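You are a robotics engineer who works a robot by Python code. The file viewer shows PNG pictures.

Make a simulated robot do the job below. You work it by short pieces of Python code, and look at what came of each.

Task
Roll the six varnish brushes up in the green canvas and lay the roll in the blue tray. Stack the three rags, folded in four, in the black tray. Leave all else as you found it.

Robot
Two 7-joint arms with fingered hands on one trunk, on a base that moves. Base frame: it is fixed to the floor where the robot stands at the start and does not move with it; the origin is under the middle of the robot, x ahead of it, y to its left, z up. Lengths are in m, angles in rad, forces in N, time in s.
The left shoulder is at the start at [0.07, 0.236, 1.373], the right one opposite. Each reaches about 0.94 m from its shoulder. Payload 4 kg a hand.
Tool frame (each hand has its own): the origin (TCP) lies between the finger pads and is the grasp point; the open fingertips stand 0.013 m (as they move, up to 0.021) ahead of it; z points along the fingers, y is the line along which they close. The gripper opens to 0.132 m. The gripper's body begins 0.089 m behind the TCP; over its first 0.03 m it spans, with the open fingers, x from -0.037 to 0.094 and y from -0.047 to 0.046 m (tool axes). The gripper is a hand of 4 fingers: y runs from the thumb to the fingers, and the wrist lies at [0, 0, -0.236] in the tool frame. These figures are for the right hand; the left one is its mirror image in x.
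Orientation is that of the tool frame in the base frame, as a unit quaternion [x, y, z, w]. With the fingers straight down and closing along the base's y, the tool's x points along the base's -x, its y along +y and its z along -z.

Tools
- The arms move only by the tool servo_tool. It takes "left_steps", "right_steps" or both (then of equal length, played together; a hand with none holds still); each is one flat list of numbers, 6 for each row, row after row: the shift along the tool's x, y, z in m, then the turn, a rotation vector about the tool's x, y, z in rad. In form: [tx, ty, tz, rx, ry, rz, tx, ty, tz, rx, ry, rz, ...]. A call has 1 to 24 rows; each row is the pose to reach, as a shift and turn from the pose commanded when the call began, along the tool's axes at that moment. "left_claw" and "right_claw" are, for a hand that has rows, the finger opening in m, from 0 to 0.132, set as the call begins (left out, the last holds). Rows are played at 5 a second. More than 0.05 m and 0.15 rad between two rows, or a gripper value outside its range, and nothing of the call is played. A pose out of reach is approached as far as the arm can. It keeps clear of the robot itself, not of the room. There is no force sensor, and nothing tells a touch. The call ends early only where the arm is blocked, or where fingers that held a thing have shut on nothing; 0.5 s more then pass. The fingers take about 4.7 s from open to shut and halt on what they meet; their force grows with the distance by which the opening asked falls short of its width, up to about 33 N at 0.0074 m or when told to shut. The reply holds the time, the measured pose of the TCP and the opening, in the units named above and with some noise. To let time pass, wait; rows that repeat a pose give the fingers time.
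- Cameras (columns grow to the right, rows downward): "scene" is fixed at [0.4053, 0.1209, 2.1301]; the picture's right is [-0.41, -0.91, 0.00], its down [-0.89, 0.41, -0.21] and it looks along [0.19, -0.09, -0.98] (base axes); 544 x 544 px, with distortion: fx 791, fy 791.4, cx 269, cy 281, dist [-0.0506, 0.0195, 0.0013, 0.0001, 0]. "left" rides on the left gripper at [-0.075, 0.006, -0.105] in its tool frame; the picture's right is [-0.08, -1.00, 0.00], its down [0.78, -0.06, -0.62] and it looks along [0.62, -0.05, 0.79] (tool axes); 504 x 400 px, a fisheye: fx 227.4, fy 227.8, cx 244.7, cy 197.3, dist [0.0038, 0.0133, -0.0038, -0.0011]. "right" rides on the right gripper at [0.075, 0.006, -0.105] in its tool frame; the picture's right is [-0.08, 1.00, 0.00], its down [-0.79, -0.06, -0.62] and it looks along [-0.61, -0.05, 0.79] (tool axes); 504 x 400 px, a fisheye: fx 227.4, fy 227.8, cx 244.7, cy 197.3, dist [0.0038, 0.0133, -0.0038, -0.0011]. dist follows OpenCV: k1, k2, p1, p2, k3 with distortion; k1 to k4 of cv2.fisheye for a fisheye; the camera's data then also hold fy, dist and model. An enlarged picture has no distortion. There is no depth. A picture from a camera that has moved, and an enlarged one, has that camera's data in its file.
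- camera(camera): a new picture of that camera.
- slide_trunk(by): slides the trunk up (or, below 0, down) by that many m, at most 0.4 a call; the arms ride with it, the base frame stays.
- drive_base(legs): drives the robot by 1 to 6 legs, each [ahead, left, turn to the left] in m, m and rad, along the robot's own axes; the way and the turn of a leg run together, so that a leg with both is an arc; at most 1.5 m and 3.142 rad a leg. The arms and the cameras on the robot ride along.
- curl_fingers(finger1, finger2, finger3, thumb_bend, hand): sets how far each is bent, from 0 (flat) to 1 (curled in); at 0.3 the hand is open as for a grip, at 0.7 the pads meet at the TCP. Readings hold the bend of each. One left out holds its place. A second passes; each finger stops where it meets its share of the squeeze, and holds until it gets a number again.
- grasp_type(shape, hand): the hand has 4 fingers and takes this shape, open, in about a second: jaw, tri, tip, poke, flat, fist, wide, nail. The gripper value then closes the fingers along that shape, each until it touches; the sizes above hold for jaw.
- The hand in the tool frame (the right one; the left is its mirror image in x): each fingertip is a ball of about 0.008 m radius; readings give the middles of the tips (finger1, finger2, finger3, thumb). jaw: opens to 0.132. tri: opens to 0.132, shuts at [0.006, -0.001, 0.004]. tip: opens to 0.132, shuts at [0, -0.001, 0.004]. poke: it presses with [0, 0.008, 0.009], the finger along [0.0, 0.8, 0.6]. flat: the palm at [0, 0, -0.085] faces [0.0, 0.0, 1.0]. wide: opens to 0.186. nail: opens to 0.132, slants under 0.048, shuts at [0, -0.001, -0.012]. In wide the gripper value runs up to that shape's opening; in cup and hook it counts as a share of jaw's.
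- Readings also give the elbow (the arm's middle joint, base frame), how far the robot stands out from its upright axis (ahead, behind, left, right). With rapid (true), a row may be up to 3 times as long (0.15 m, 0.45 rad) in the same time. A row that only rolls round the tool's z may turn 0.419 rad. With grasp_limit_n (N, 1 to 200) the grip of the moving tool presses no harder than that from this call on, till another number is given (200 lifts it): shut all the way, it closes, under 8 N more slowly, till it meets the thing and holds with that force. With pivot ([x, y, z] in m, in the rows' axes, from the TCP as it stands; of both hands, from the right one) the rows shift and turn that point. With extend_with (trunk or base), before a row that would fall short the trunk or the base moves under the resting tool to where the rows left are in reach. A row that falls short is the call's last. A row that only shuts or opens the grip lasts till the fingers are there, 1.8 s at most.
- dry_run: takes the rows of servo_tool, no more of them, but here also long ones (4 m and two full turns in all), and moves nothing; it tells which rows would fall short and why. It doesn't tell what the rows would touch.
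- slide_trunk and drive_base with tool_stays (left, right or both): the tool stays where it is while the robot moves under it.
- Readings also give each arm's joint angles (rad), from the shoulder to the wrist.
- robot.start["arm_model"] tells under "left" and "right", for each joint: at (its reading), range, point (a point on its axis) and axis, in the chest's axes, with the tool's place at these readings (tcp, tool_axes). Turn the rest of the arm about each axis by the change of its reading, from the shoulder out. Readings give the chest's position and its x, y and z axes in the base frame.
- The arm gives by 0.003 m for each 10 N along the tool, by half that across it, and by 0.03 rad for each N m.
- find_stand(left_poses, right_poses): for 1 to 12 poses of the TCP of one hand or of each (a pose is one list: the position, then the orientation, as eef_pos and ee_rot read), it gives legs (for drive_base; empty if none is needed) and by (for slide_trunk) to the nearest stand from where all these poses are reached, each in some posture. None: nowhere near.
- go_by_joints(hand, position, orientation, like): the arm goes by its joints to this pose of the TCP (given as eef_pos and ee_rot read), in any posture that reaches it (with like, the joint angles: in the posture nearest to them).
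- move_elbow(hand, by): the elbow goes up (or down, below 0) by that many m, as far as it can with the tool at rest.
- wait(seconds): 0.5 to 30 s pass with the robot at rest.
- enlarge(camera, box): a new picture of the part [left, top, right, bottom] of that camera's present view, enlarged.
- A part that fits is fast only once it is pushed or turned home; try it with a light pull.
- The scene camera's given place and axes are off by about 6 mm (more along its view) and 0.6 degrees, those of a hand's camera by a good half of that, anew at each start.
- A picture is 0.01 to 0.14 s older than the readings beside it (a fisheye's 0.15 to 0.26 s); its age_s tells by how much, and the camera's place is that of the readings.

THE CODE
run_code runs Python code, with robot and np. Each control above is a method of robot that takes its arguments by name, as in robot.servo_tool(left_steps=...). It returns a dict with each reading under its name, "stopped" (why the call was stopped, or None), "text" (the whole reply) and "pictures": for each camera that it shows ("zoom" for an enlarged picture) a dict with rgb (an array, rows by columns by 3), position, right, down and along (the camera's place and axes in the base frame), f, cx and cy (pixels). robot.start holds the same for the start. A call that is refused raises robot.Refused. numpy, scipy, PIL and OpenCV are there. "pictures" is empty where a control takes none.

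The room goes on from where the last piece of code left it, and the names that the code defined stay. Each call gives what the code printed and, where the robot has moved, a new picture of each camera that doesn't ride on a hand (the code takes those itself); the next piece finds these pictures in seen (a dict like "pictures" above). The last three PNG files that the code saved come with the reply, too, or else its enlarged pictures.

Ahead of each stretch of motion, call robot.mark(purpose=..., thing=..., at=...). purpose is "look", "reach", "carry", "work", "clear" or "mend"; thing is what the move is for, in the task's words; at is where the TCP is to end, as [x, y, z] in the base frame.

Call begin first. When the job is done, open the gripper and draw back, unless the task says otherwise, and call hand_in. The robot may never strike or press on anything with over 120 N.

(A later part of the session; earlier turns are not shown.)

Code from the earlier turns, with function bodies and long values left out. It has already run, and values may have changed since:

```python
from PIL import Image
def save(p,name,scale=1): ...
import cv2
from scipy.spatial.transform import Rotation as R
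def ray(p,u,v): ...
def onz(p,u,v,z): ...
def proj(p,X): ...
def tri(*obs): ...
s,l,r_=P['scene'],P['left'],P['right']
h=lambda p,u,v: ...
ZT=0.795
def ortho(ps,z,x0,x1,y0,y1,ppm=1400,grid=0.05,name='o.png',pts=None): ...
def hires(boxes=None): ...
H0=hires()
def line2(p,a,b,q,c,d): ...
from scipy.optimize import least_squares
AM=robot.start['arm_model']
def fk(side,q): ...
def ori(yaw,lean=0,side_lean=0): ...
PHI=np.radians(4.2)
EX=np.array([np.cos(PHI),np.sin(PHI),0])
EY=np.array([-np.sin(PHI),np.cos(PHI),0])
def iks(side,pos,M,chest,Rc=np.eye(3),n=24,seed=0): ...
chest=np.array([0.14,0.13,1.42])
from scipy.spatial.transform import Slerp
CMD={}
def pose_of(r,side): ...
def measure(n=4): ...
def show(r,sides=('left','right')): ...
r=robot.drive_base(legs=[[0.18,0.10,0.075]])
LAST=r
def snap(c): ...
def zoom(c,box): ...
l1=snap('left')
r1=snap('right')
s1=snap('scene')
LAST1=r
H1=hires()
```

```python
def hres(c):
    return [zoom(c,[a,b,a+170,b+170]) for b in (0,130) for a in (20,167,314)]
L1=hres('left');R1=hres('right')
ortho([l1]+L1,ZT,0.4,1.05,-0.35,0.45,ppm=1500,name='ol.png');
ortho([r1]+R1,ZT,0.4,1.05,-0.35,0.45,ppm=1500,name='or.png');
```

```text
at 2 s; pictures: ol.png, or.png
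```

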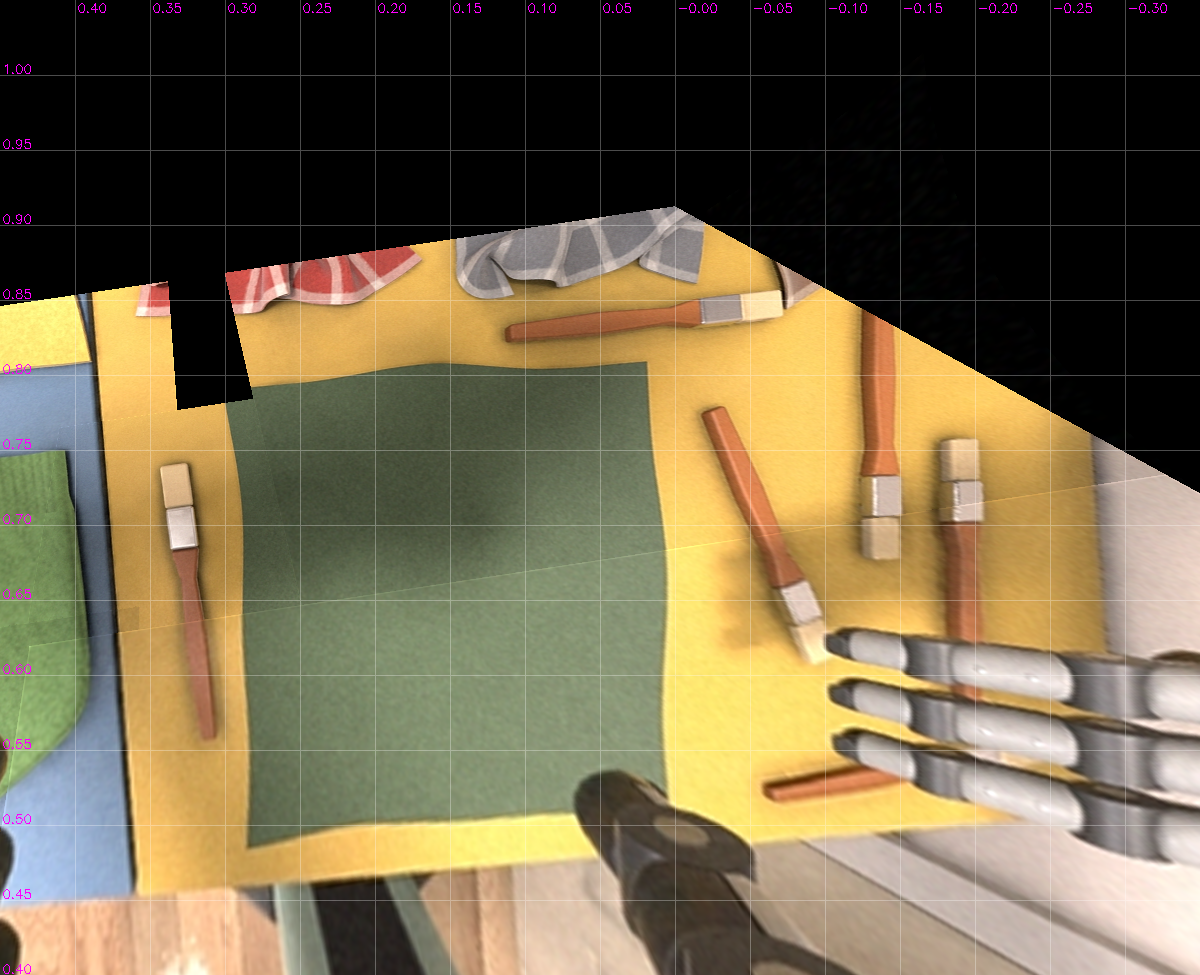

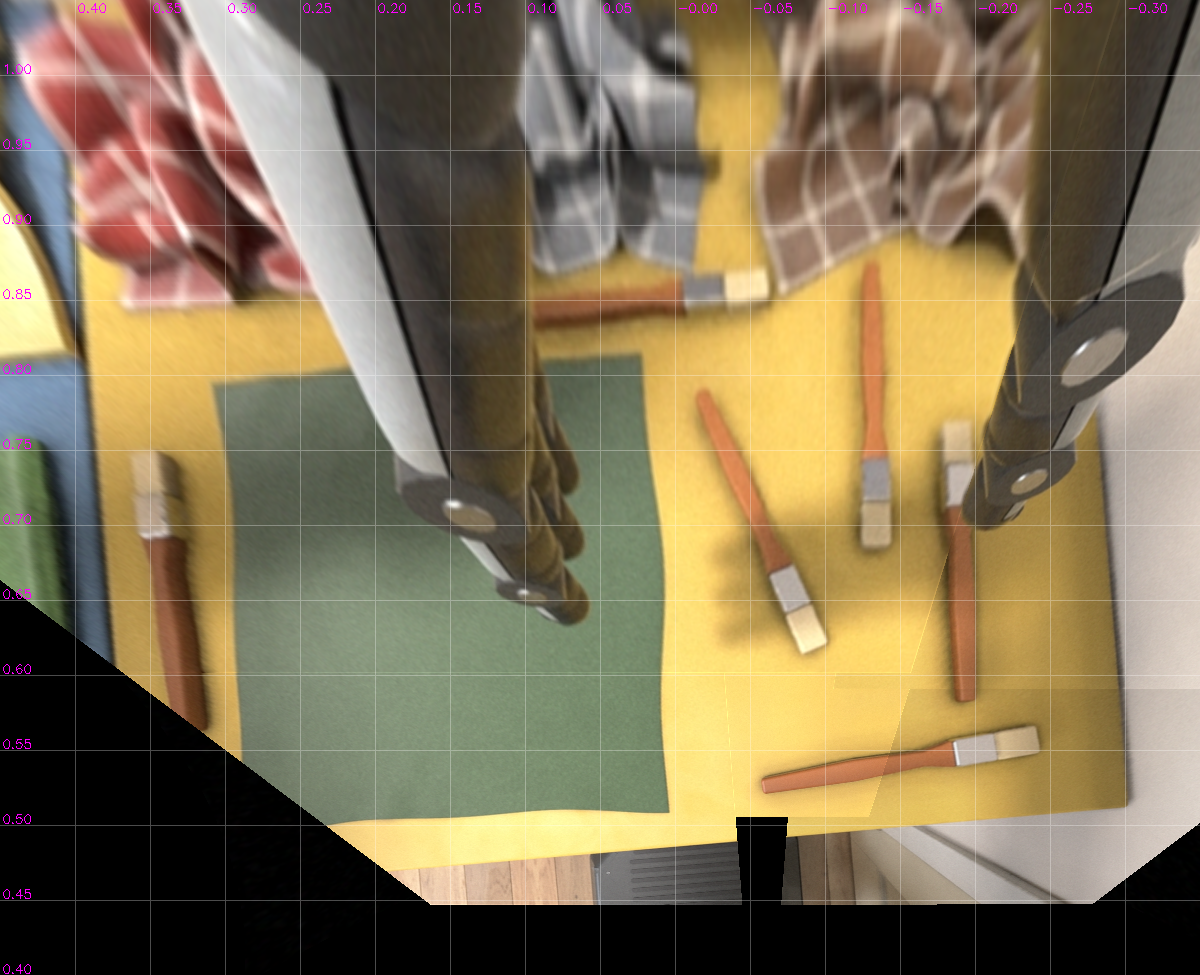

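```python
for side in ('left','right'):
    a=[pose_of(x,side) for x in (LAST1,)]
    CMD[side]=(a[0][0],a[0][1])
def _costs(W,v,w):
    c=[]
    for a,b in zip(W[:-1],W[1:]):
        vv=b[2] if len(b)>2 and b[2] else v
        c.append(max(np.linalg.norm(b[0]-a[0])/vv,R.from_matrix(b[1]@a[1].T).magnitude()/w,(b[3] if len(b)>3 else 1e-3)))
    return np.array(c)
def _sample(W,c,N=None,win=1.6):
    T=np.r_[0,np.cumsum(c)]; tot=T[-1]+win
    if N is None: N=int(np.ceil(tot))
    sl=Slerp(T,R.from_matrix([x[1] for x in W])); Pp=np.array([x[0] for x in W]); out=[]
    for k in range(1,N+1):
        ts=np.clip(k*tot/N-np.linspace(0,win,17),0,T[-1])
        p=np.array([np.interp(ts,T,Pp[:,i]).mean() for i in range(3)])
        out.append((p,sl(ts).mean().as_matrix()))
    return out
def plan(left=None,right=None,v=0.042,w=0.135,sync=False,win=1.6,N=None):
    Ws={}
    for side,wp in (('left',left),('right',right)):
        if wp is None: continue
        W=[CMD[side]]
        for x in wp: W.append((np.array(x[0],float),W[-1][1] if x[1] is None else x[1],*x[2:]))
        Ws[side]=W
    cs={k:_costs(W,v,w) for k,W in Ws.items()}
    if sync and len(cs)==2:
        c=np.maximum(cs['left'],cs['right']); cs={k:c for k in cs}
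    n=max(int(np.ceil(c.sum()+win)) for c in cs.values()); n=max(n,N or 0)
    return {k:_sample(Ws[k],cs[k],n,win) for k in Ws}
def rows(side,poses,base=None):
    p0,M0=base or CMD[side]
    return [round(float(x),5) for p,M in poses for x in np.r_[M0.T@(p-p0),R.from_matrix(M0.T@M).as_rotvec()]]
def dry(pl):
    n=len(next(iter(pl.values()))); idx=np.unique(np.linspace(0,n-1,min(n,24)).round().astype(int))
    return robot.dry_run(**{k+'_steps':rows(k,[v[i] for i in idx]) for k,v in pl.items()})['text']
def play(pl,lc=None,rc=None,quiet=False,check=True,**kw):
    global LAST
    if check:
        t=dry(pl)
        if 'every row is in reach' not in t: print(t); raise RuntimeError('dry run')
    n=len(next(iter(pl.values()))); parts=int(np.ceil(n/24)); edges=np.linspace(0,n,parts+1).round().astype(int)
    for a,b in zip(edges[:-1],edges[1:]):
        args={k+'_steps':rows(k,v[a:b]) for k,v in pl.items()}
        if a==0:
            if lc is not None: args['left_claw']=lc
            if rc is not None: args['right_claw']=rc
        r=robot.servo_tool(**args,**kw); LAST=r
        for k,v in pl.items(): CMD[k]=v[b-1]
        if r['stopped'] or 'short' in r['text']:
            print(r['text']); raise RuntimeError('stopped')
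    if not quiet: show(r,tuple(pl))
    return r
def move(left=None,right=None,lc=None,rc=None,v=0.042,w=0.135,sync=False,win=1.6,N=None,**kw):
    return play(plan(left,right,v,w,sync,win,N),lc,rc,**kw)
def tips(r,side):
    p,M=pose_of(r,side); return p+np.array(r[side+'_fingertips'])@M.T
def px2xy(c,rw,x1=1.05,y1=0.45,ppm=1500): return np.array([x1-rw/ppm,y1-c/ppm])
BR={'C':((0.782,-0.019),(0.617,-0.091))}
tail,head=map(np.array,BR['C']); cC=(tail+head)/2; d=tail-head; yawC=np.degrees(np.arctan2(d[1],d[0]))+90
print(cC,yawC,np.linalg.norm(d))
robot.mark(purpose='reach',thing='varnish brush',at=[*cC,0.812])
r=move(right=[((*cC,0.848),ori(yawC))],rc=0.034,N=16)
print(r['right_fingertips'], r['text'])
r2=snap('right'); save(r2,'r.png',2)
```

```text
[ 0.7   -0.055] 113.5747062019126 0.18002499826413002
t 6.4 stopped None
  right [0.6985, -0.0551, 0.8487] err mm [-1.  -0.1  0.7] rot 0.004 w 0.0336 elbow [0.343, -0.101, 1.0329] q [0.136, -0.038, -0.021, 1.67, -0.152, -1.81, -1.738]
[[0.0221, 0.0243, 0.0046], [-0.0003, 0.0252, 0.005], [-0.0234, 0.0254, 0.0057], [0.0, -0.0272, 0.004]] clock: 6.4
left_eef_pos: [0.6316, 0.2825, 1.0107]
left_ee_rot: [-0.036, 0.999, 0.002, -0.003]
left_width: 0.1319
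left_shape: jaw
left_bend: [0.3, 0.3, 0.3, 0.3]
left_fingertips: [[-0.0231, 0.0737, 0.0054], [0.0002, 0.0737, 0.0044], [0.0231, 0.0747, 0.0052], [0.0002, -0.0756, 0.0038]]
left_joint angles: [1.761, 0.545, -1.972, 1.969, -1.236, 0.037, -1.747]
left_elbow: [0.5279, 0.527, 1.42]
right_eef_pos: [0.6985, -0.0551, 0.8487]
right_ee_rot: [-0.206, 0.979, 0.0, -0.001]
right_width: 0.0336
right_shape: jaw
right_bend: [0.6, 0.6, 0.6, 0.6]
right_fingertips: [[0.0221, 0.0243, 0.0046], [-0.0003, 0.0252, 0.005], [-0.0234, 0.0254, 0.0057], [0.0, -0.0272, 0.004]]
right_joint angles: [0.136, -0.038, -0.021, 1.67, -0.152, -1.81, -1.738]
right_elbow: [0.343, -0.101, 1.0329]
right joints allow a turn about the tool's z of: [5.76, -1.745]
trunk travel left (down, up): [-0.852, 0.088]
robot x, y, heading: [0.1815, 0.1121, 0.073]
stands out: [0.57, 0.29, 0.47, 0.3]
chest position: [0.1832, 0.11, 1.3721]
chest axes: [[0.9973, 0.074, -0.0033], [-0.074, 0.9973, -0.0003], [0.0032, 0.0005, 1.0]]
at 6 s; pictures: scene, r.png
```

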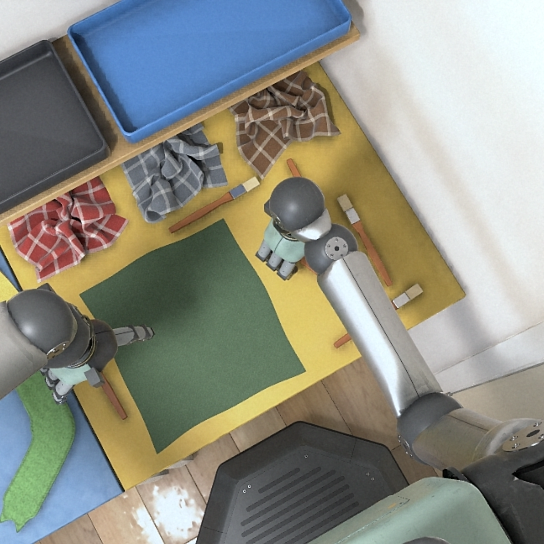

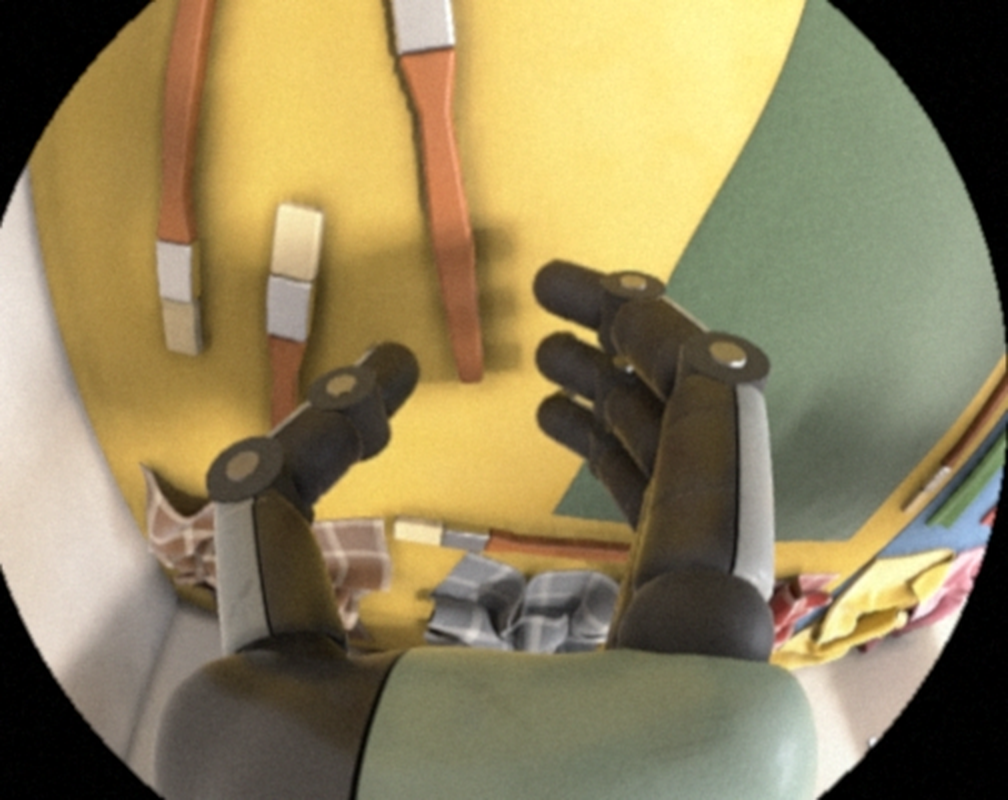

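```python
zz=zoom('right',[170,115,320,235]); im=np.ascontiguousarray(zz['rgb']).copy()
for t in tips(LAST,'right'):
    uv=proj(zz,t); dist=(t-zz['position'])@zz['along']
    cv2.circle(im,tuple(int(round(x)) for x in uv),int(round(0.008*zz['f']/dist)),(0,255,0),1)
Image.fromarray(im).resize((1008,1008),Image.LANCZOS).save('z.png')
R2=hres('right')
ortho([r1]+R1,0.805,0.6,0.9,-0.25,0.05,ppm=3000,name='o1.png');
ortho([r2]+R2,0.805,0.6,0.9,-0.25,0.05,ppm=3000,name='o2.png');
```

```text
at 6 s; pictures: z.png, o1.png, o2.png
```

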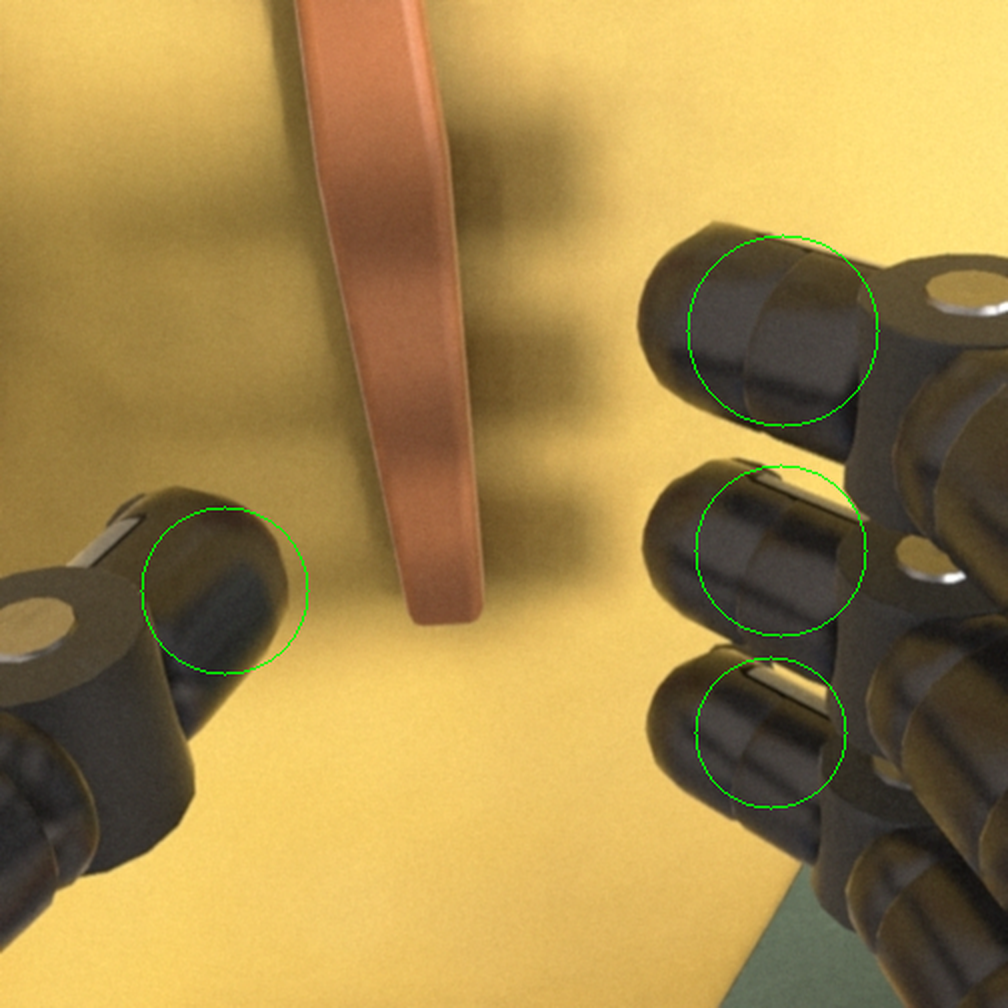

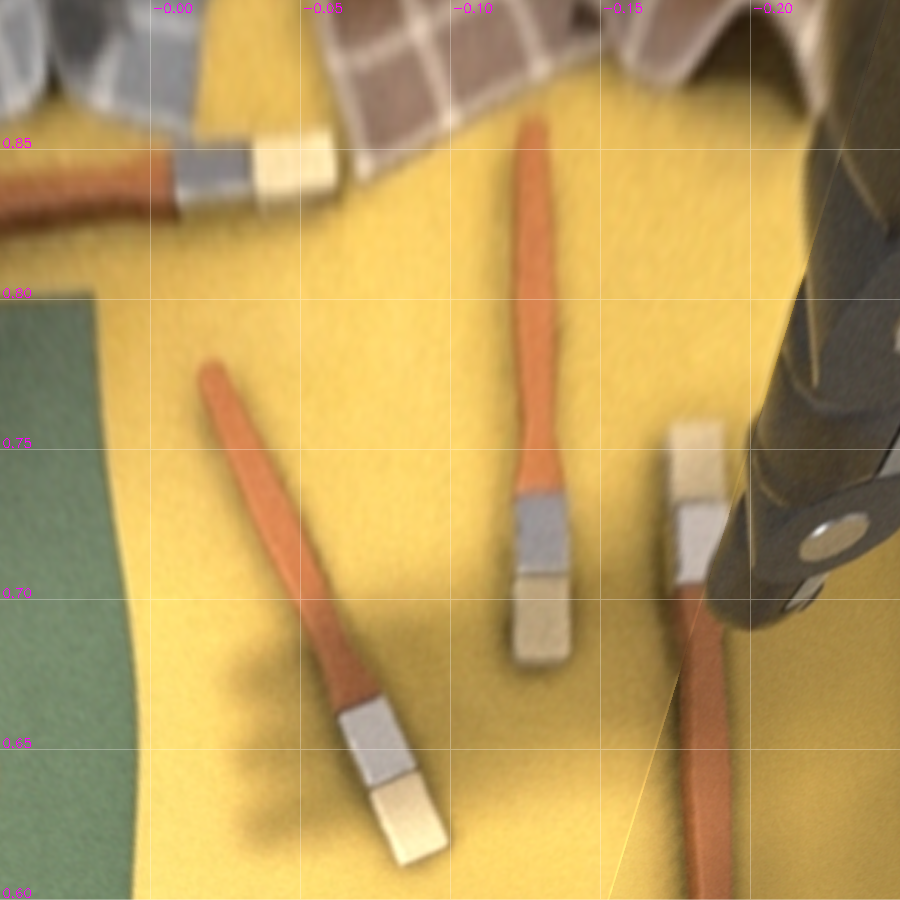

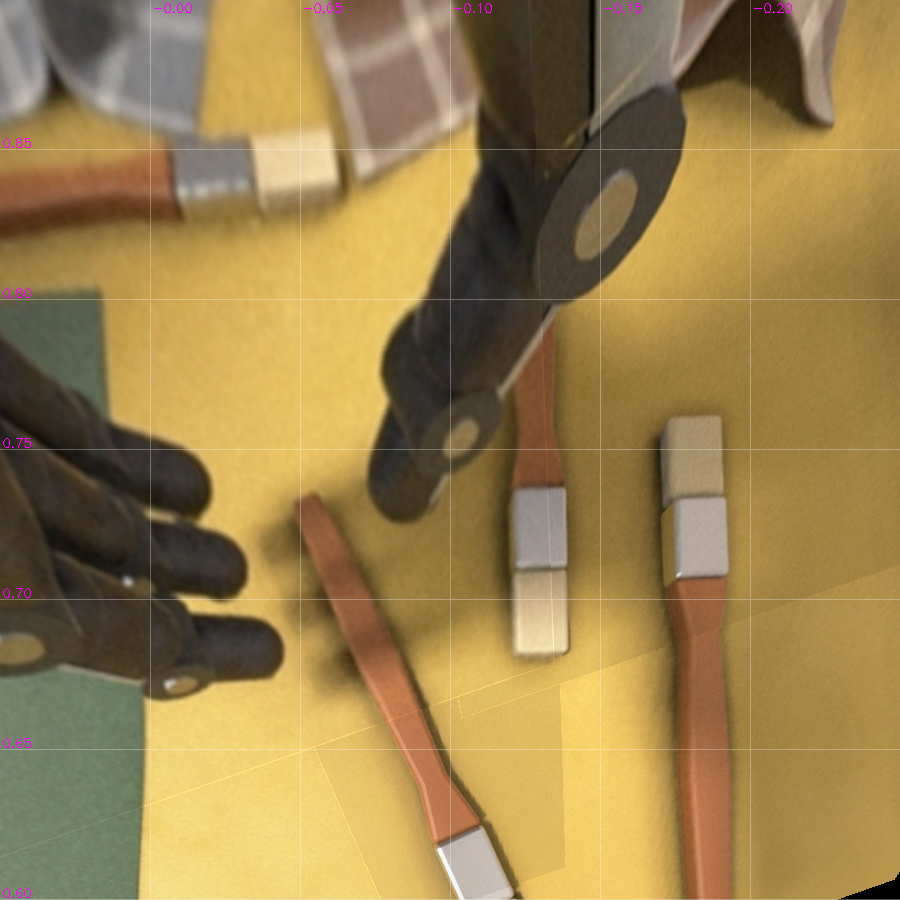

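```python
OFF={'right':np.array([0.0031,0.0008,0.001]),'left':np.zeros(3)}
def fix(p,c):
    p=dict(p)
    if c=='scene': p['position']=p['position']+np.array([0.005,-0.001,0.001])
    else: p['position']=p['position']+OFF[c][0]*p['right']+OFF[c][1]*p['down']+OFF[c][2]*p['along']
    return p
def snap(c): return fix(robot.camera(camera=c)['pictures'][c],c)
def zoom(c,box): return fix(robot.enlarge(camera=c,box=[int(b) for b in box])['pictures']['zoom'],c)
def hires(): return [snap('scene')]+[zoom('scene',[a,b,a+200,b+200]) for b in (0,172,344) for a in (0,172,344)]
def hres(c): return [snap(c)]+[zoom(c,[a,b,a+190,b+190]) for b in (0,130) for a in (20,157,294)]
ZT=0.796
cC=np.array([0.6515,-0.086]); yawC=113.9
robot.mark(purpose='reach',thing='varnish brush',at=[*cC,0.81])
r=move(right=[((*cC,0.835),ori(yawC)),((*cC,0.811),None,0.015)],v=0.03)
print(r['right_fingertips'])
zz=zoom('right',[150,60,340,250]); save(zz,'z.png',2)
```

```text
t 7.9 stopped None
  right [0.6506, -0.0864, 0.8133] err mm [-0.9 -0.4  2.3] rot 0.004 w 0.0336 elbow [0.29, -0.1099, 1.0249] q [-0.019, -0.03, 0.047, 1.751, -0.18, -1.73, -1.78]
[[0.0221, 0.0243, 0.0046], [-0.0003, 0.0252, 0.005], [-0.0234, 0.0254, 0.0057], [0.0, -0.0272, 0.004]]
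at 8 s; pictures: scene, z.png
```

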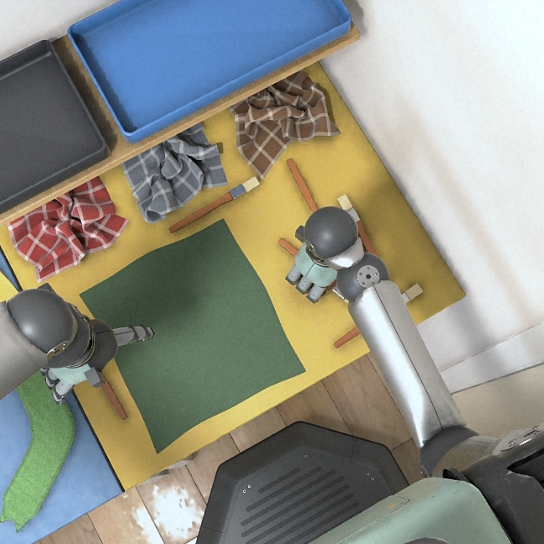

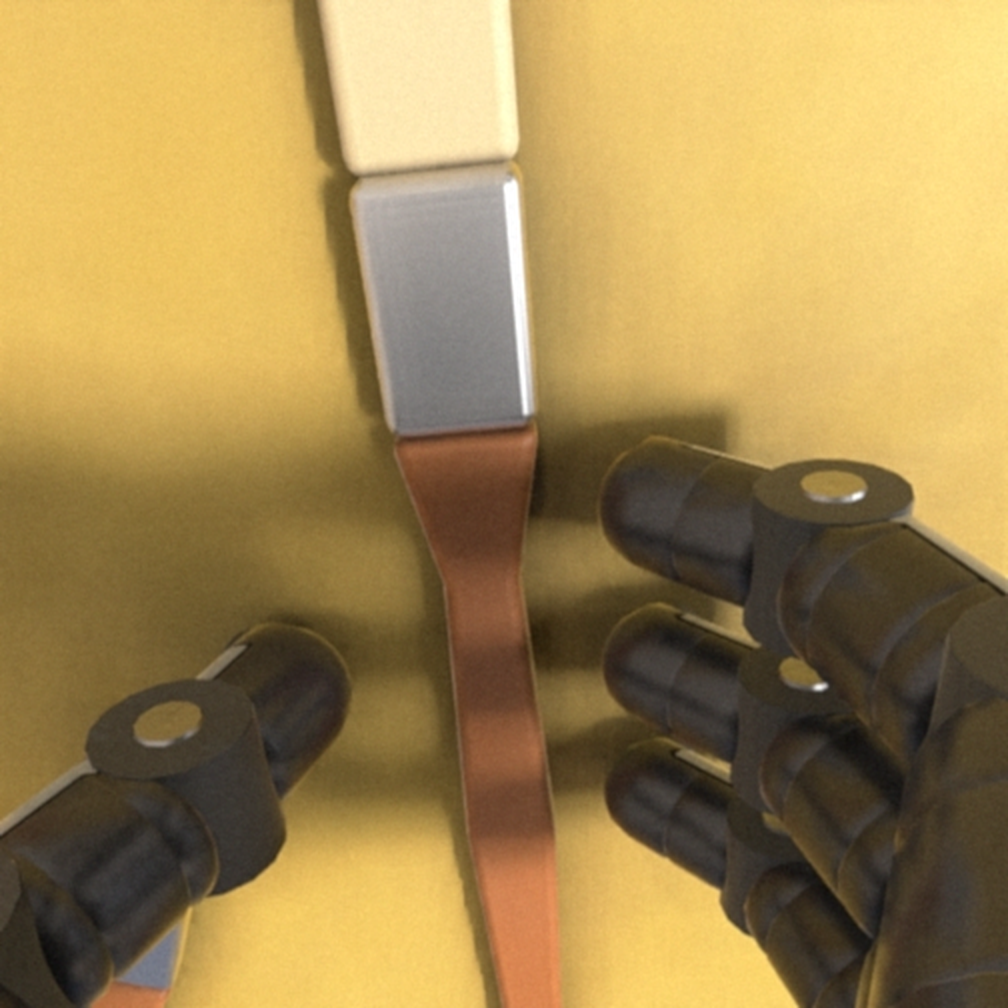

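```python
def campose(c):
    p=robot.camera(camera=c)['pictures'][c]
    sx=1 if c=='right' else -1
    M=CMD[c][1]
    return p['position']-M@np.array([sx*0.075,0.006,-0.105])
print(np.round([campose('right') for _ in range(3)],4), CMD['right'][0])
for z in (0.803,0.805,0.807):
    a=onz(zz,233,216,z); b=onz(zz,218,86,z); print(z,a.round(4),b.round(4),np.linalg.norm(a-b).round(4), 'r2:',onz(fix(r2,'right'),*proj(r2,[0.622,-0.1023,0.805]),z).round(4))
```

```text
[[ 0.651 -0.087  0.813]
 [ 0.651 -0.087  0.813]
 [ 0.651 -0.087  0.813]] [ 0.651 -0.086  0.811]
0.803 [ 0.622 -0.098  0.803] [ 0.598 -0.109  0.803] 0.027 r2: [ 0.622 -0.099  0.803]
0.805 [ 0.621 -0.098  0.805] [ 0.597 -0.109  0.805] 0.0265 r2: [ 0.622 -0.099  0.805]
0.807 [ 0.621 -0.099  0.807] [ 0.597 -0.109  0.807] 0.026 r2: [ 0.622 -0.099  0.807]
at 8 s; pictures: none, as the robot has not moved
```

```python
np.set_printoptions(precision=4,suppress=True,linewidth=160)
r=move(right=[((*cC,0.807),None)],win=0.5); print(r['right_fingertips'])
def grip(side,width,limit=None,n=1):
    sides=['left','right'] if side=='both' else [side]
    kw={} if limit is None else {'grasp_limit_n':limit}
    r=play({k:[CMD[k]]*n for k in sides},lc=width if 'left' in sides else None,rc=width if 'right' in sides else None,check=False,**kw)
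    for k in sides: print('  tips',r[k+'_fingertips'])
    return r
r=grip('right',0.0,8)
zz=zoom('right',[150,60,340,250]); save(zz,'z.png',2)
```

```text
t 8.5 stopped None
  right [0.6506, -0.0864, 0.8131] err mm [-0.9 -0.4  6.1] rot 0.005 w 0.0344 elbow [0.29, -0.1099, 1.0249] q [-0.017, -0.028, 0.045, 1.747, -0.18, -1.726, -1.78]
[[0.0221, 0.0243, 0.0046], [-0.0003, 0.0252, 0.005], [-0.0234, 0.0254, 0.0057], [0.0, -0.0272, 0.004]]
t 10.8 stopped None
  right [0.6513, -0.087, 0.8128] err mm [-0.2 -1.   5.8] rot 0.006 w 0.0137 elbow [0.2909, -0.1121, 1.0249] q [-0.017, -0.024, 0.04, 1.747, -0.178, -1.726, -1.775]
  tips [[0.0225, 0.0105, 0.0048], [0.0, 0.011, 0.0049], [-0.0227, 0.0109, 0.0052], [0.0001, -0.0188, 0.0035]]
at 11 s; pictures: scene, z.png
```

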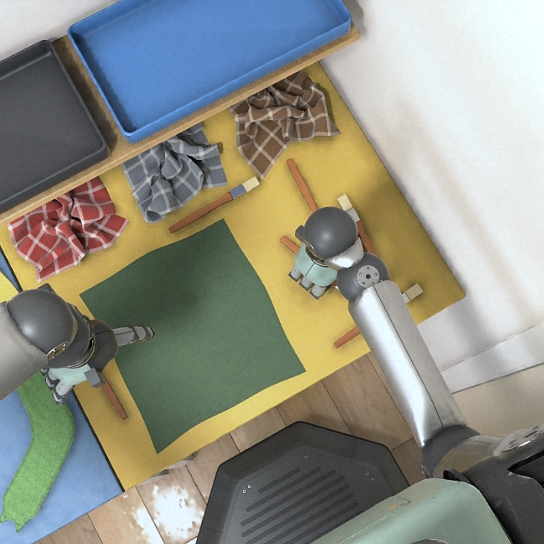

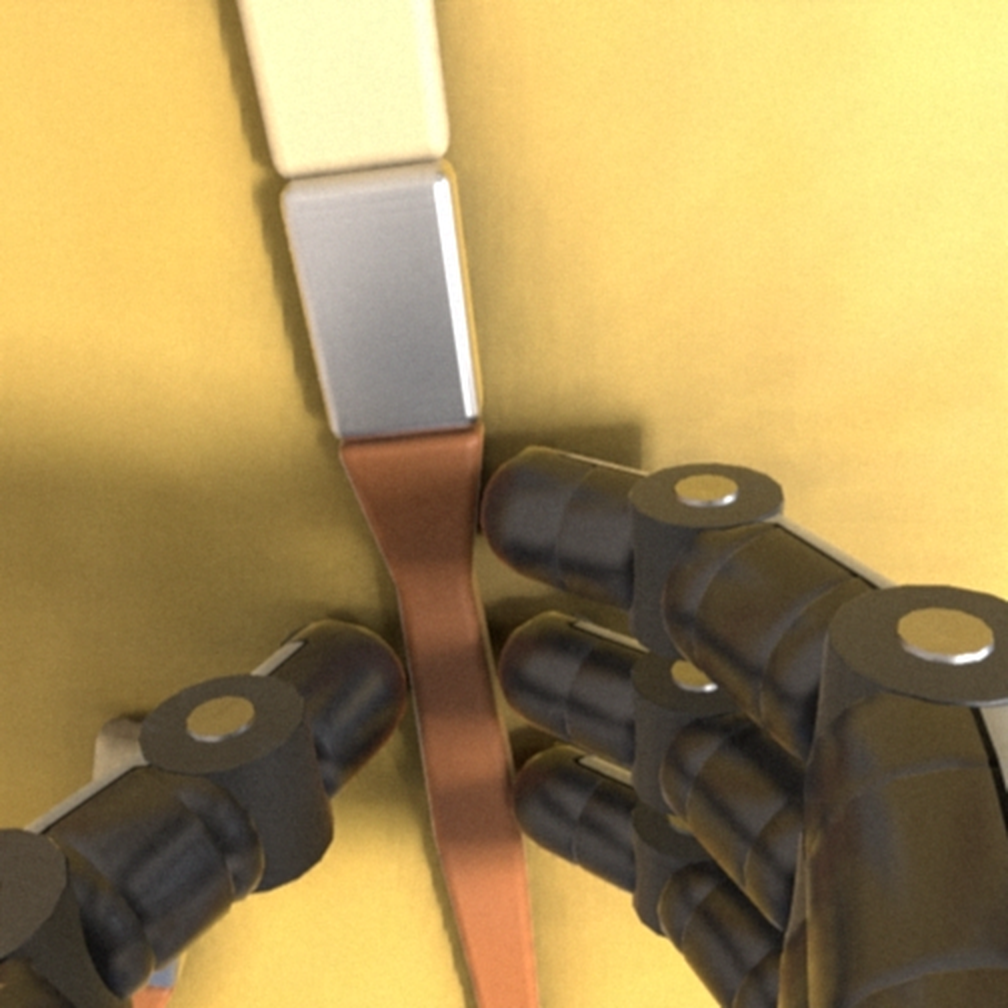

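```python
ZT=0.7995
def fix(p,c):
    p=dict(p)
    if c=='scene': p['position']=p['position']+np.array([0.005,-0.001,0.0045])
    else: p['position']=p['position']+OFF[c][0]*p['right']+OFF[c][1]*p['down']+OFF[c][2]*p['along']
    return p
OFF['right']=np.array([0.0031,0.0008,-0.003])
def intool(side,pic,u,v,zt):
    p,M=pose_of(LAST,side); o,d=ray(pic,u,v); o=M.T@(o-p); d=M.T@d
    return o+d*(zt-o[2])/d[2]
zz=zoom('right',[150,60,340,250])
for uv in ((365,172),(412,433),(505,1000)): print(intool('right',zz,uv[0]/2,uv[1]/2,0.005))
SC=np.array([0.701,0.159,0]); FAR=SC+0.008*EX; NEAR=SC-0.008*EX
def at(p,z): return np.array([p[0],p[1],z])
a=intool('right',zz,365/2,172/2,0.005); b=intool('right',zz,505/2,500,0.005)
ang=np.degrees(np.arctan2(a[1]-b[1],a[0]-b[0])); yc=np.interp(0,[b[0],a[0]],[b[1],a[1]]); print(ang,yc)
yaw=4.2+ang; M=ori(yaw); tgt=FAR-yc*M[:,1]
robot.mark(purpose='carry',thing='varnish brush',at=list(at(tgt,0.818)))
r=move(right=[((*cC,0.85),None,0.025),(at(tgt,0.862),M),(at(tgt,0.830),None,0.025),(at(tgt,0.8185),None,0.012)])
print(r['right_fingertips'])
zz=zoom('right',[150,60,340,250]); save(zz,'z.png',2)
```

```text
[ 0.061  -0.0065  0.005 ]
[ 0.0344 -0.0054  0.005 ]
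[-0.0709 -0.0026  0.005 ]
-1.721962708590096 -0.00468231797751253
right hand would fall short: row 18, 19, 20 (row 18: the arm would meet the robot's body; short by 0.02 m and 0.052 rad; another posture of the arm reaches the last pose; with extend_with the robot looks for a place from which the rows are in reach)
right fingertips at the last pose, as now bent (base frame): [[0.721, 0.183, 0.814], [0.723, 0.16, 0.814], [0.724, 0.137, 0.814], [0.693, 0.159, 0.816]]
Traceback (most recent call last):
  File "code16", line 20, in <module>
    r=move(right=[((*cC,0.85),None,0.025),(at(tgt,0.862),M),(at(tgt,0.830),None,0.025),(at(tgt,0.8185),None,0.012)])
  File "code11", line 56, in move
    return play(plan(left,right,v,w,sync,win,N),lc,rc,**kw)
  File "code11", line 42, in play
    if 'every row is in reach' not in t: print(t); raise RuntimeError('dry run')
                                                   ^^^^^^^^^^^^^^^^^^^^^^^^^^^^^
RuntimeError: dry run
at 11 s; pictures: scene, 076_zoom.png
```

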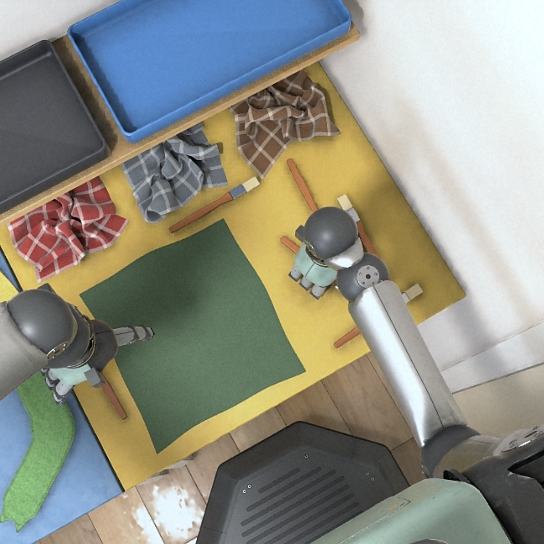

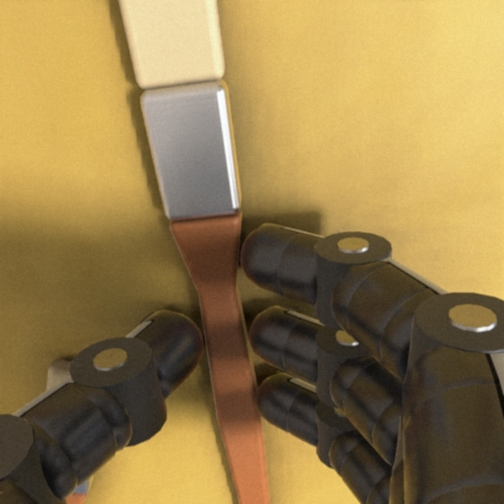

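```python
cA=np.array([0.651,0.325]); yawA=97.3
pl=plan(right=[((*cC,0.85),None,0.025),(at(tgt,0.862),M),(at(tgt,0.830),None,0.025),(at(tgt,0.8185),None,0.012)],
        left=[((0.648,0.345,0.98),None),((0.649,0.338,0.86),ori(yawA))])
print(dry(pl))
r=play(pl,lc=0.036)
print(r['right_fingertips'],r['left_fingertips'])
zz=zoom('right',[150,60,340,250]); save(zz,'z.png',2)
zl=zoom('left',[150,60,340,250]); im=np.ascontiguousarray(zl['rgb']).copy()
for t in tips(LAST,'left'):
    uv=proj(zl,t); dist=(t-zl['position'])@zl['along']
    cv2.circle(im,tuple(int(round(x)) for x in uv),int(round(0.008*zl['f']/dist)),(0,255,0),1)
Image.fromarray(im).resize((1008,1008),Image.LANCZOS).save('zl.png')
```

```text
right hand would fall short: row 18, 19, 20 (row 18: the arm would meet the robot's body; short by 0.02 m and 0.052 rad; another posture of the arm reaches the last pose; with extend_with the robot looks for a place from which the rows are in reach)
left fingertips at the last pose, as now bent (base frame): [[0.661, 0.414, 0.856], [0.638, 0.411, 0.856], [0.616, 0.408, 0.856], [0.658, 0.262, 0.857]]
right fingertips at the last pose, as now bent (base frame): [[0.721, 0.183, 0.814], [0.723, 0.16, 0.814], [0.724, 0.137, 0.814], [0.693, 0.159, 0.816]]
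right hand would fall short: row 18, 19, 20 (row 18: the arm would meet the robot's body; short by 0.02 m and 0.052 rad; another posture of the arm reaches the last pose; with extend_with the robot looks for a place from which the rows are in reach)
left fingertips at the last pose, as now bent (base frame): [[0.661, 0.414, 0.856], [0.638, 0.411, 0.856], [0.616, 0.408, 0.856], [0.658, 0.262, 0.857]]
right fingertips at the last pose, as now bent (base frame): [[0.721, 0.183, 0.814], [0.723, 0.16, 0.814], [0.724, 0.137, 0.814], [0.693, 0.159, 0.816]]
Traceback (most recent call last):
  File "code17", line 6, in <module>
    r=play(pl,lc=0.036)
  File "code11", line 42, in play
    if 'every row is in reach' not in t: print(t); raise RuntimeError('dry run')
                                                   ^^^^^^^^^^^^^^^^^^^^^^^^^^^^^
RuntimeError: dry run
at 11 s; pictures: scene
```

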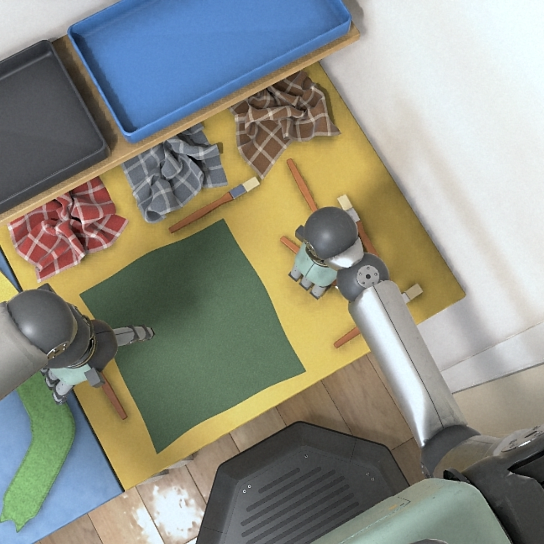

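```python
for p,yw,ln in [((0.712,0.16,0.8185),2.5,0),((0.712,0.13,0.8185),2.5,0),((0.712,0.10,0.8185),2.5,0),((0.712,0.16,0.8185),2.5,10),((0.712,0.16,0.8185),40,0),((0.60,0.16,0.8185),2.5,0),((0.76,0.16,0.8185),2.5,0),((0.712,0.2,0.87),2.5,0)]:
    pl=plan(right=[((*cC,0.85),None,0.025),(at(p,0.862 if p[2]<0.86 else p[2]),ori(yw,ln)),(p,None,0.015)])
    print(p,yw,ln,len(pl['right']),dry(pl).split('\n')[0][:200])
chest=np.array(LAST['chest position']); Rc=np.array(LAST['chest axes']).T
for q,e in iks('right',(0.712,0.16,0.8185),ori(2.5),chest,Rc,n=16): print(q,e)
```

```text
(0.712, 0.16, 0.8185) 2.5 0 21 right hand would fall short: row 18, 19, 20, 21 (row 18: the arm would meet the robot's body; short by 0.008 m and 0.035 rad; another posture of the arm reaches the last pose; with extend_with the rob
(0.712, 0.13, 0.8185) 2.5 0 21 right hand would fall short: row 20, 21 (row 20: the arm would meet the robot's body; short by 0.009 m and 0.0 rad; another posture of the arm reaches the last pose; with extend_with the robot looks f
(0.712, 0.1, 0.8185) 2.5 0 21 every row is in reach
(0.712, 0.16, 0.8185) 2.5 10 21 every row is in reach
(0.712, 0.16, 0.8185) 40 0 16 right hand would fall short: row 13, 14, 15, 16 (row 13: the arm would meet the robot's body; short by 0.013 m and 0.052 rad; another posture of the arm reaches the last pose; with extend_with the rob
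(0.6, 0.16, 0.8185) 2.5 0 21 every row is in reach
(0.76, 0.16, 0.8185) 2.5 0 21 right hand would fall short: row 17, 18, 19, 20, 21 (row 17: the arm would meet the robot's body; short by 0.014 m and 0.105 rad; another posture of the arm reaches the last pose; with extend_with the
(0.712, 0.2, 0.87) 2.5 0 18 right hand would fall short: row 16, 17, 18 (row 16: the arm would meet the robot's body; short by 0.014 m and 0.087 rad; another posture of the arm reaches the last pose; with extend_with the robot l
[ 0.4041 -0.185  -0.3519  1.1658 -0.5471 -1.6147  0.9722] [ 0.4201 -0.0343  1.0722]
[ 0.4277 -0.1843 -0.3312  1.1336 -0.7014 -1.6055  1.1083] [ 0.4275 -0.0346  1.076 ]
[ 0.4339 -0.2846 -0.5471  1.0575  0.9616 -1.573  -0.3212] [0.4192 0.0044 1.0857]
[ 0.4523 -0.3185 -0.5214  1.0102  1.0843 -1.5415 -0.451 ] [0.4224 0.0151 1.0923]
[ 0.8608 -0.0209 -0.987   0.8452 -1.3957 -0.8823  2.1624] [ 0.5364 -0.0668  1.1599]
at 11 s; pictures: scene
```

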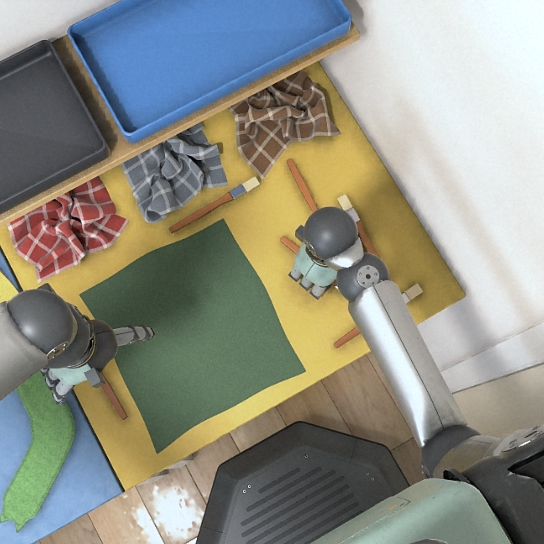

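```python
def place_pose(target_xy,zbottom,yaw,lean,yc,xc=0):
    """pose that puts the brush's underside centre (tool point xc,yc,0.0135) at the target"""
    M=ori(yaw,lean); return at(target_xy,zbottom)-M@np.array([xc,yc,0.0135]),M
for ln in (5,6,7,8,10):
    p,M=place_pose(FAR,ZT+0.006,2.5,ln,-0.0045)
    pl=plan(right=[((*cC,0.85),None,0.025),(p+[0,0,0.045],M),(p+[0,0,0.012],None,0.025),(p,None,0.012)],
        left=[((0.648,0.345,0.98),None),((0.649,0.338,0.86),ori(yawA))])
    t=dry(pl); print(ln,t[:100])
    if 'every row' in t: break
robot.mark(purpose='carry',thing='varnish brush',at=list(p))
r=play(pl,lc=0.036)
print(tips(r,'right'),r['left_fingertips'])
zz=zoom('right',[150,60,340,250]); save(zz,'z.png',2)
zl=zoom('left',[150,60,340,250]); im=np.ascontiguousarray(zl['rgb']).copy()
for t in tips(LAST,'left'):
    uv=proj(zl,t); dist=(t-zl['position'])@zl['along']
    cv2.circle(im,tuple(int(round(x)) for x in uv),int(round(0.008*zl['f']/dist)),(0,255,0),1)
Image.fromarray(im).resize((1008,1008),Image.LANCZOS).save('zl.png')
```

```text
5 right hand would fall short: row 19 (row 19: the arm would meet the robot's body; short by 0.014 m a
6 every row is in reach
left fingertips at the last pose, as now bent (base frame): [[0.661, 0.414, 0.
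t 16.6 stopped None
  left [0.6479, 0.3377, 0.8605] err mm [-1.1 -0.3  0.5] rot 0.004 w 0.0356 elbow [0.523, 0.5359, 1.3329] q [1.494, 0.571, -2.119, 1.693, -0.993, -0.133, -1.99]
  right [0.7104, 0.1596, 0.8201] err mm [-1.6 -0.1  0.7] rot 0.002 w 0.0134 elbow [0.389, -0.048, 1.055] q [0.307, -0.133, -0.586, 1.335, 0.286, -1.574, 0.344]
[[0.7204 0.1826 0.8165]
 [0.7218 0.1601 0.8164]
 [0.7227 0.1374 0.816 ]
 [0.6921 0.1589 0.8147]] [[-0.0225, 0.0259, 0.0053], [0.0001, 0.0268, 0.0043], [0.0229, 0.0256, 0.005], [-0.0001, -0.0288, 0.0041]]
at 17 s; pictures: scene, z.png, zl.png
```

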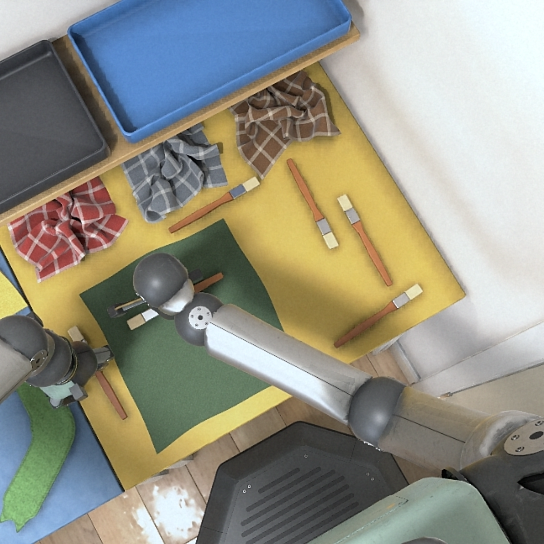

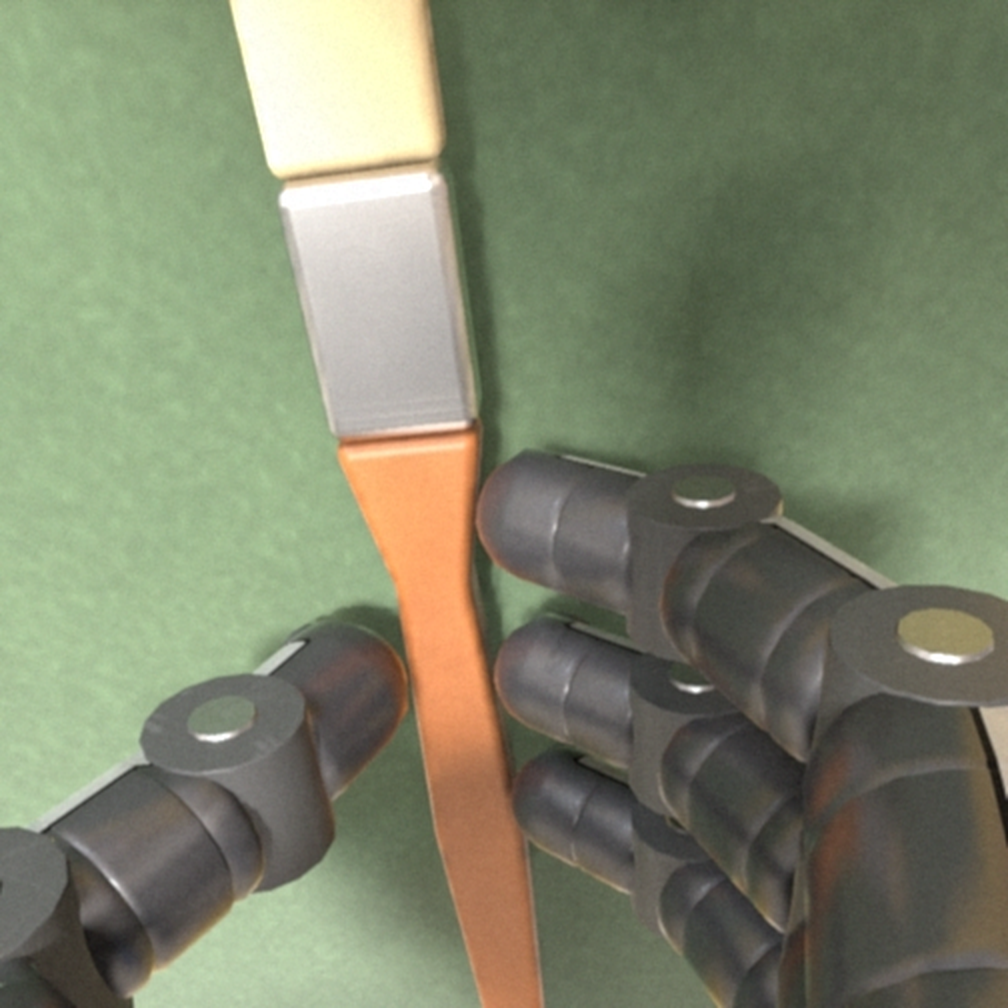

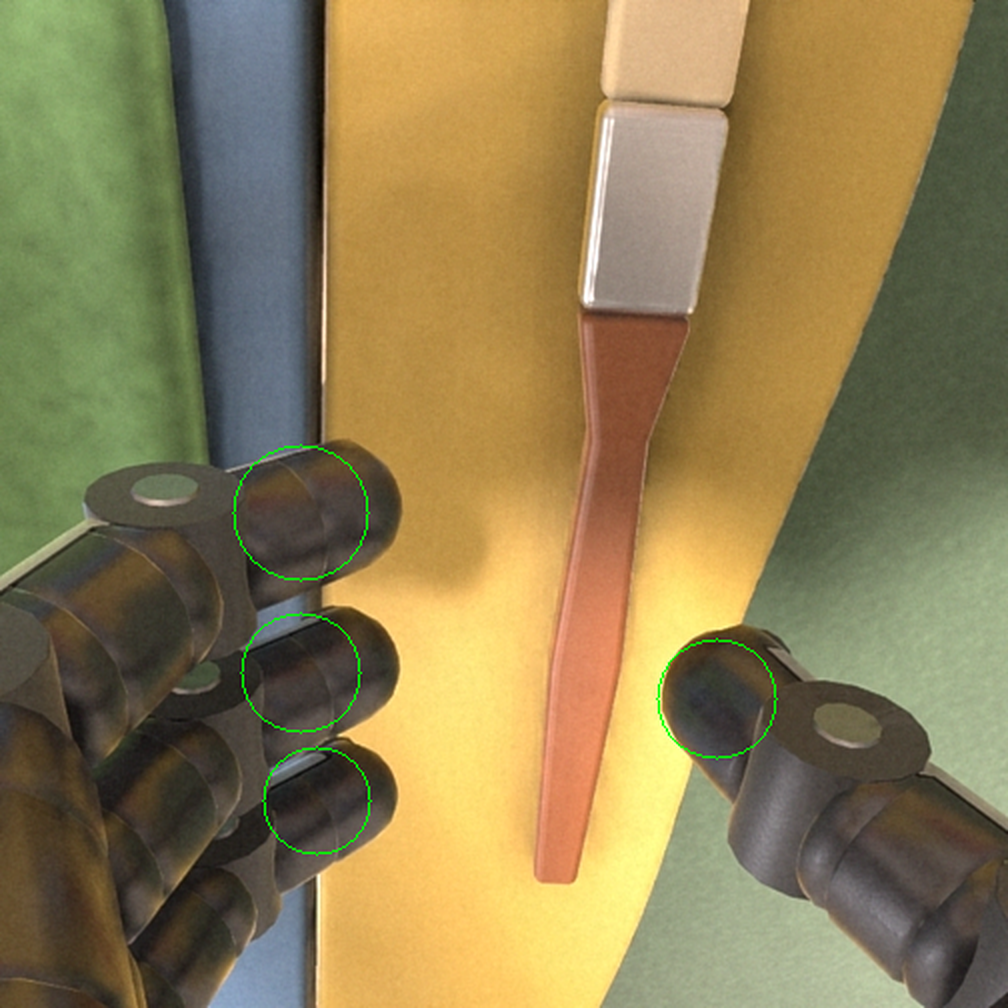

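```python
OFF['left']=np.array([-0.0025,0.0008,-0.003])
zl=zoom('left',[150,60,340,250])
a=onz(zl,637/2,315/2,0.808); b=onz(zl,555/2,880/2,0.808); c=onz(zl,665/2,103/2,0.808); print(a,b,np.linalg.norm(a-b),np.linalg.norm(a-c))
u=(c-b)/np.linalg.norm(c-b); cA=(a-0.035*u)[:2]; yawA=np.degrees(np.arctan2(u[1],u[0]))+90; print(cA,yawA)
robot.mark(purpose='clear',thing='varnish brush',at=list(CMD['right'][0]+[0,0,0.04]))
r=play({'right':[(CMD['right'][0]-[0,0,0.002],CMD['right'][1])]*3},rc=0.034,check=False)
cE=np.array([0.6715,-0.1835]); yawE=92.3
robot.mark(purpose='reach',thing='varnish brush',at=[*cE,0.814])
p=CMD['right'][0]
MA=ori(yawA); pA=at(cA,0.835)+0.002*MA[:,1]
r=move(right=[(p+[0,0,0.04],None,0.025),(at(cE,0.875),ori(yawE)),(at(cE,0.845),None,0.03)],left=[(pA,MA)])
S=hires(); ortho(S,ZT+0.008,0.45,0.9,-0.3,0.4,ppm=1600)
zz=zoom('right',[150,60,340,250]); save(zz,'z.png',2)
```

```text
[0.6855 0.3269 0.808 ] [0.5627 0.3106 0.808 ] 0.12380416052916743 0.027431703469910338
[0.6508 0.3222] 97.71726281322745
t 17.7 stopped None
  right [0.7107, 0.1595, 0.8183] err mm [-1.3 -0.2  0.9] rot 0.002 w 0.0277 elbow [0.3891, -0.0469, 1.055] q [0.307, -0.134, -0.585, 1.326, 0.286, -1.569, 0.344]
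t 22.0 stopped None
  left [0.6493, 0.3228, 0.8361] err mm [-1.2 -1.4  1.1] rot 0.005 w 0.0356 elbow [0.53, 0.5201, 1.3151] q [1.44, 0.517, -2.121, 1.625, -0.963, -0.145, -1.988]
  right [0.6709, -0.1836, 0.846] err mm [-0.6 -0.1  1. ] rot 0.003 w 0.0342 elbow [0.3331, -0.093, 1.0311] q [0.117, -0.103, 0.452, 1.737, -0.574, -1.834, -1.422]
at 22 s; pictures: scene, o.png, z.png
```

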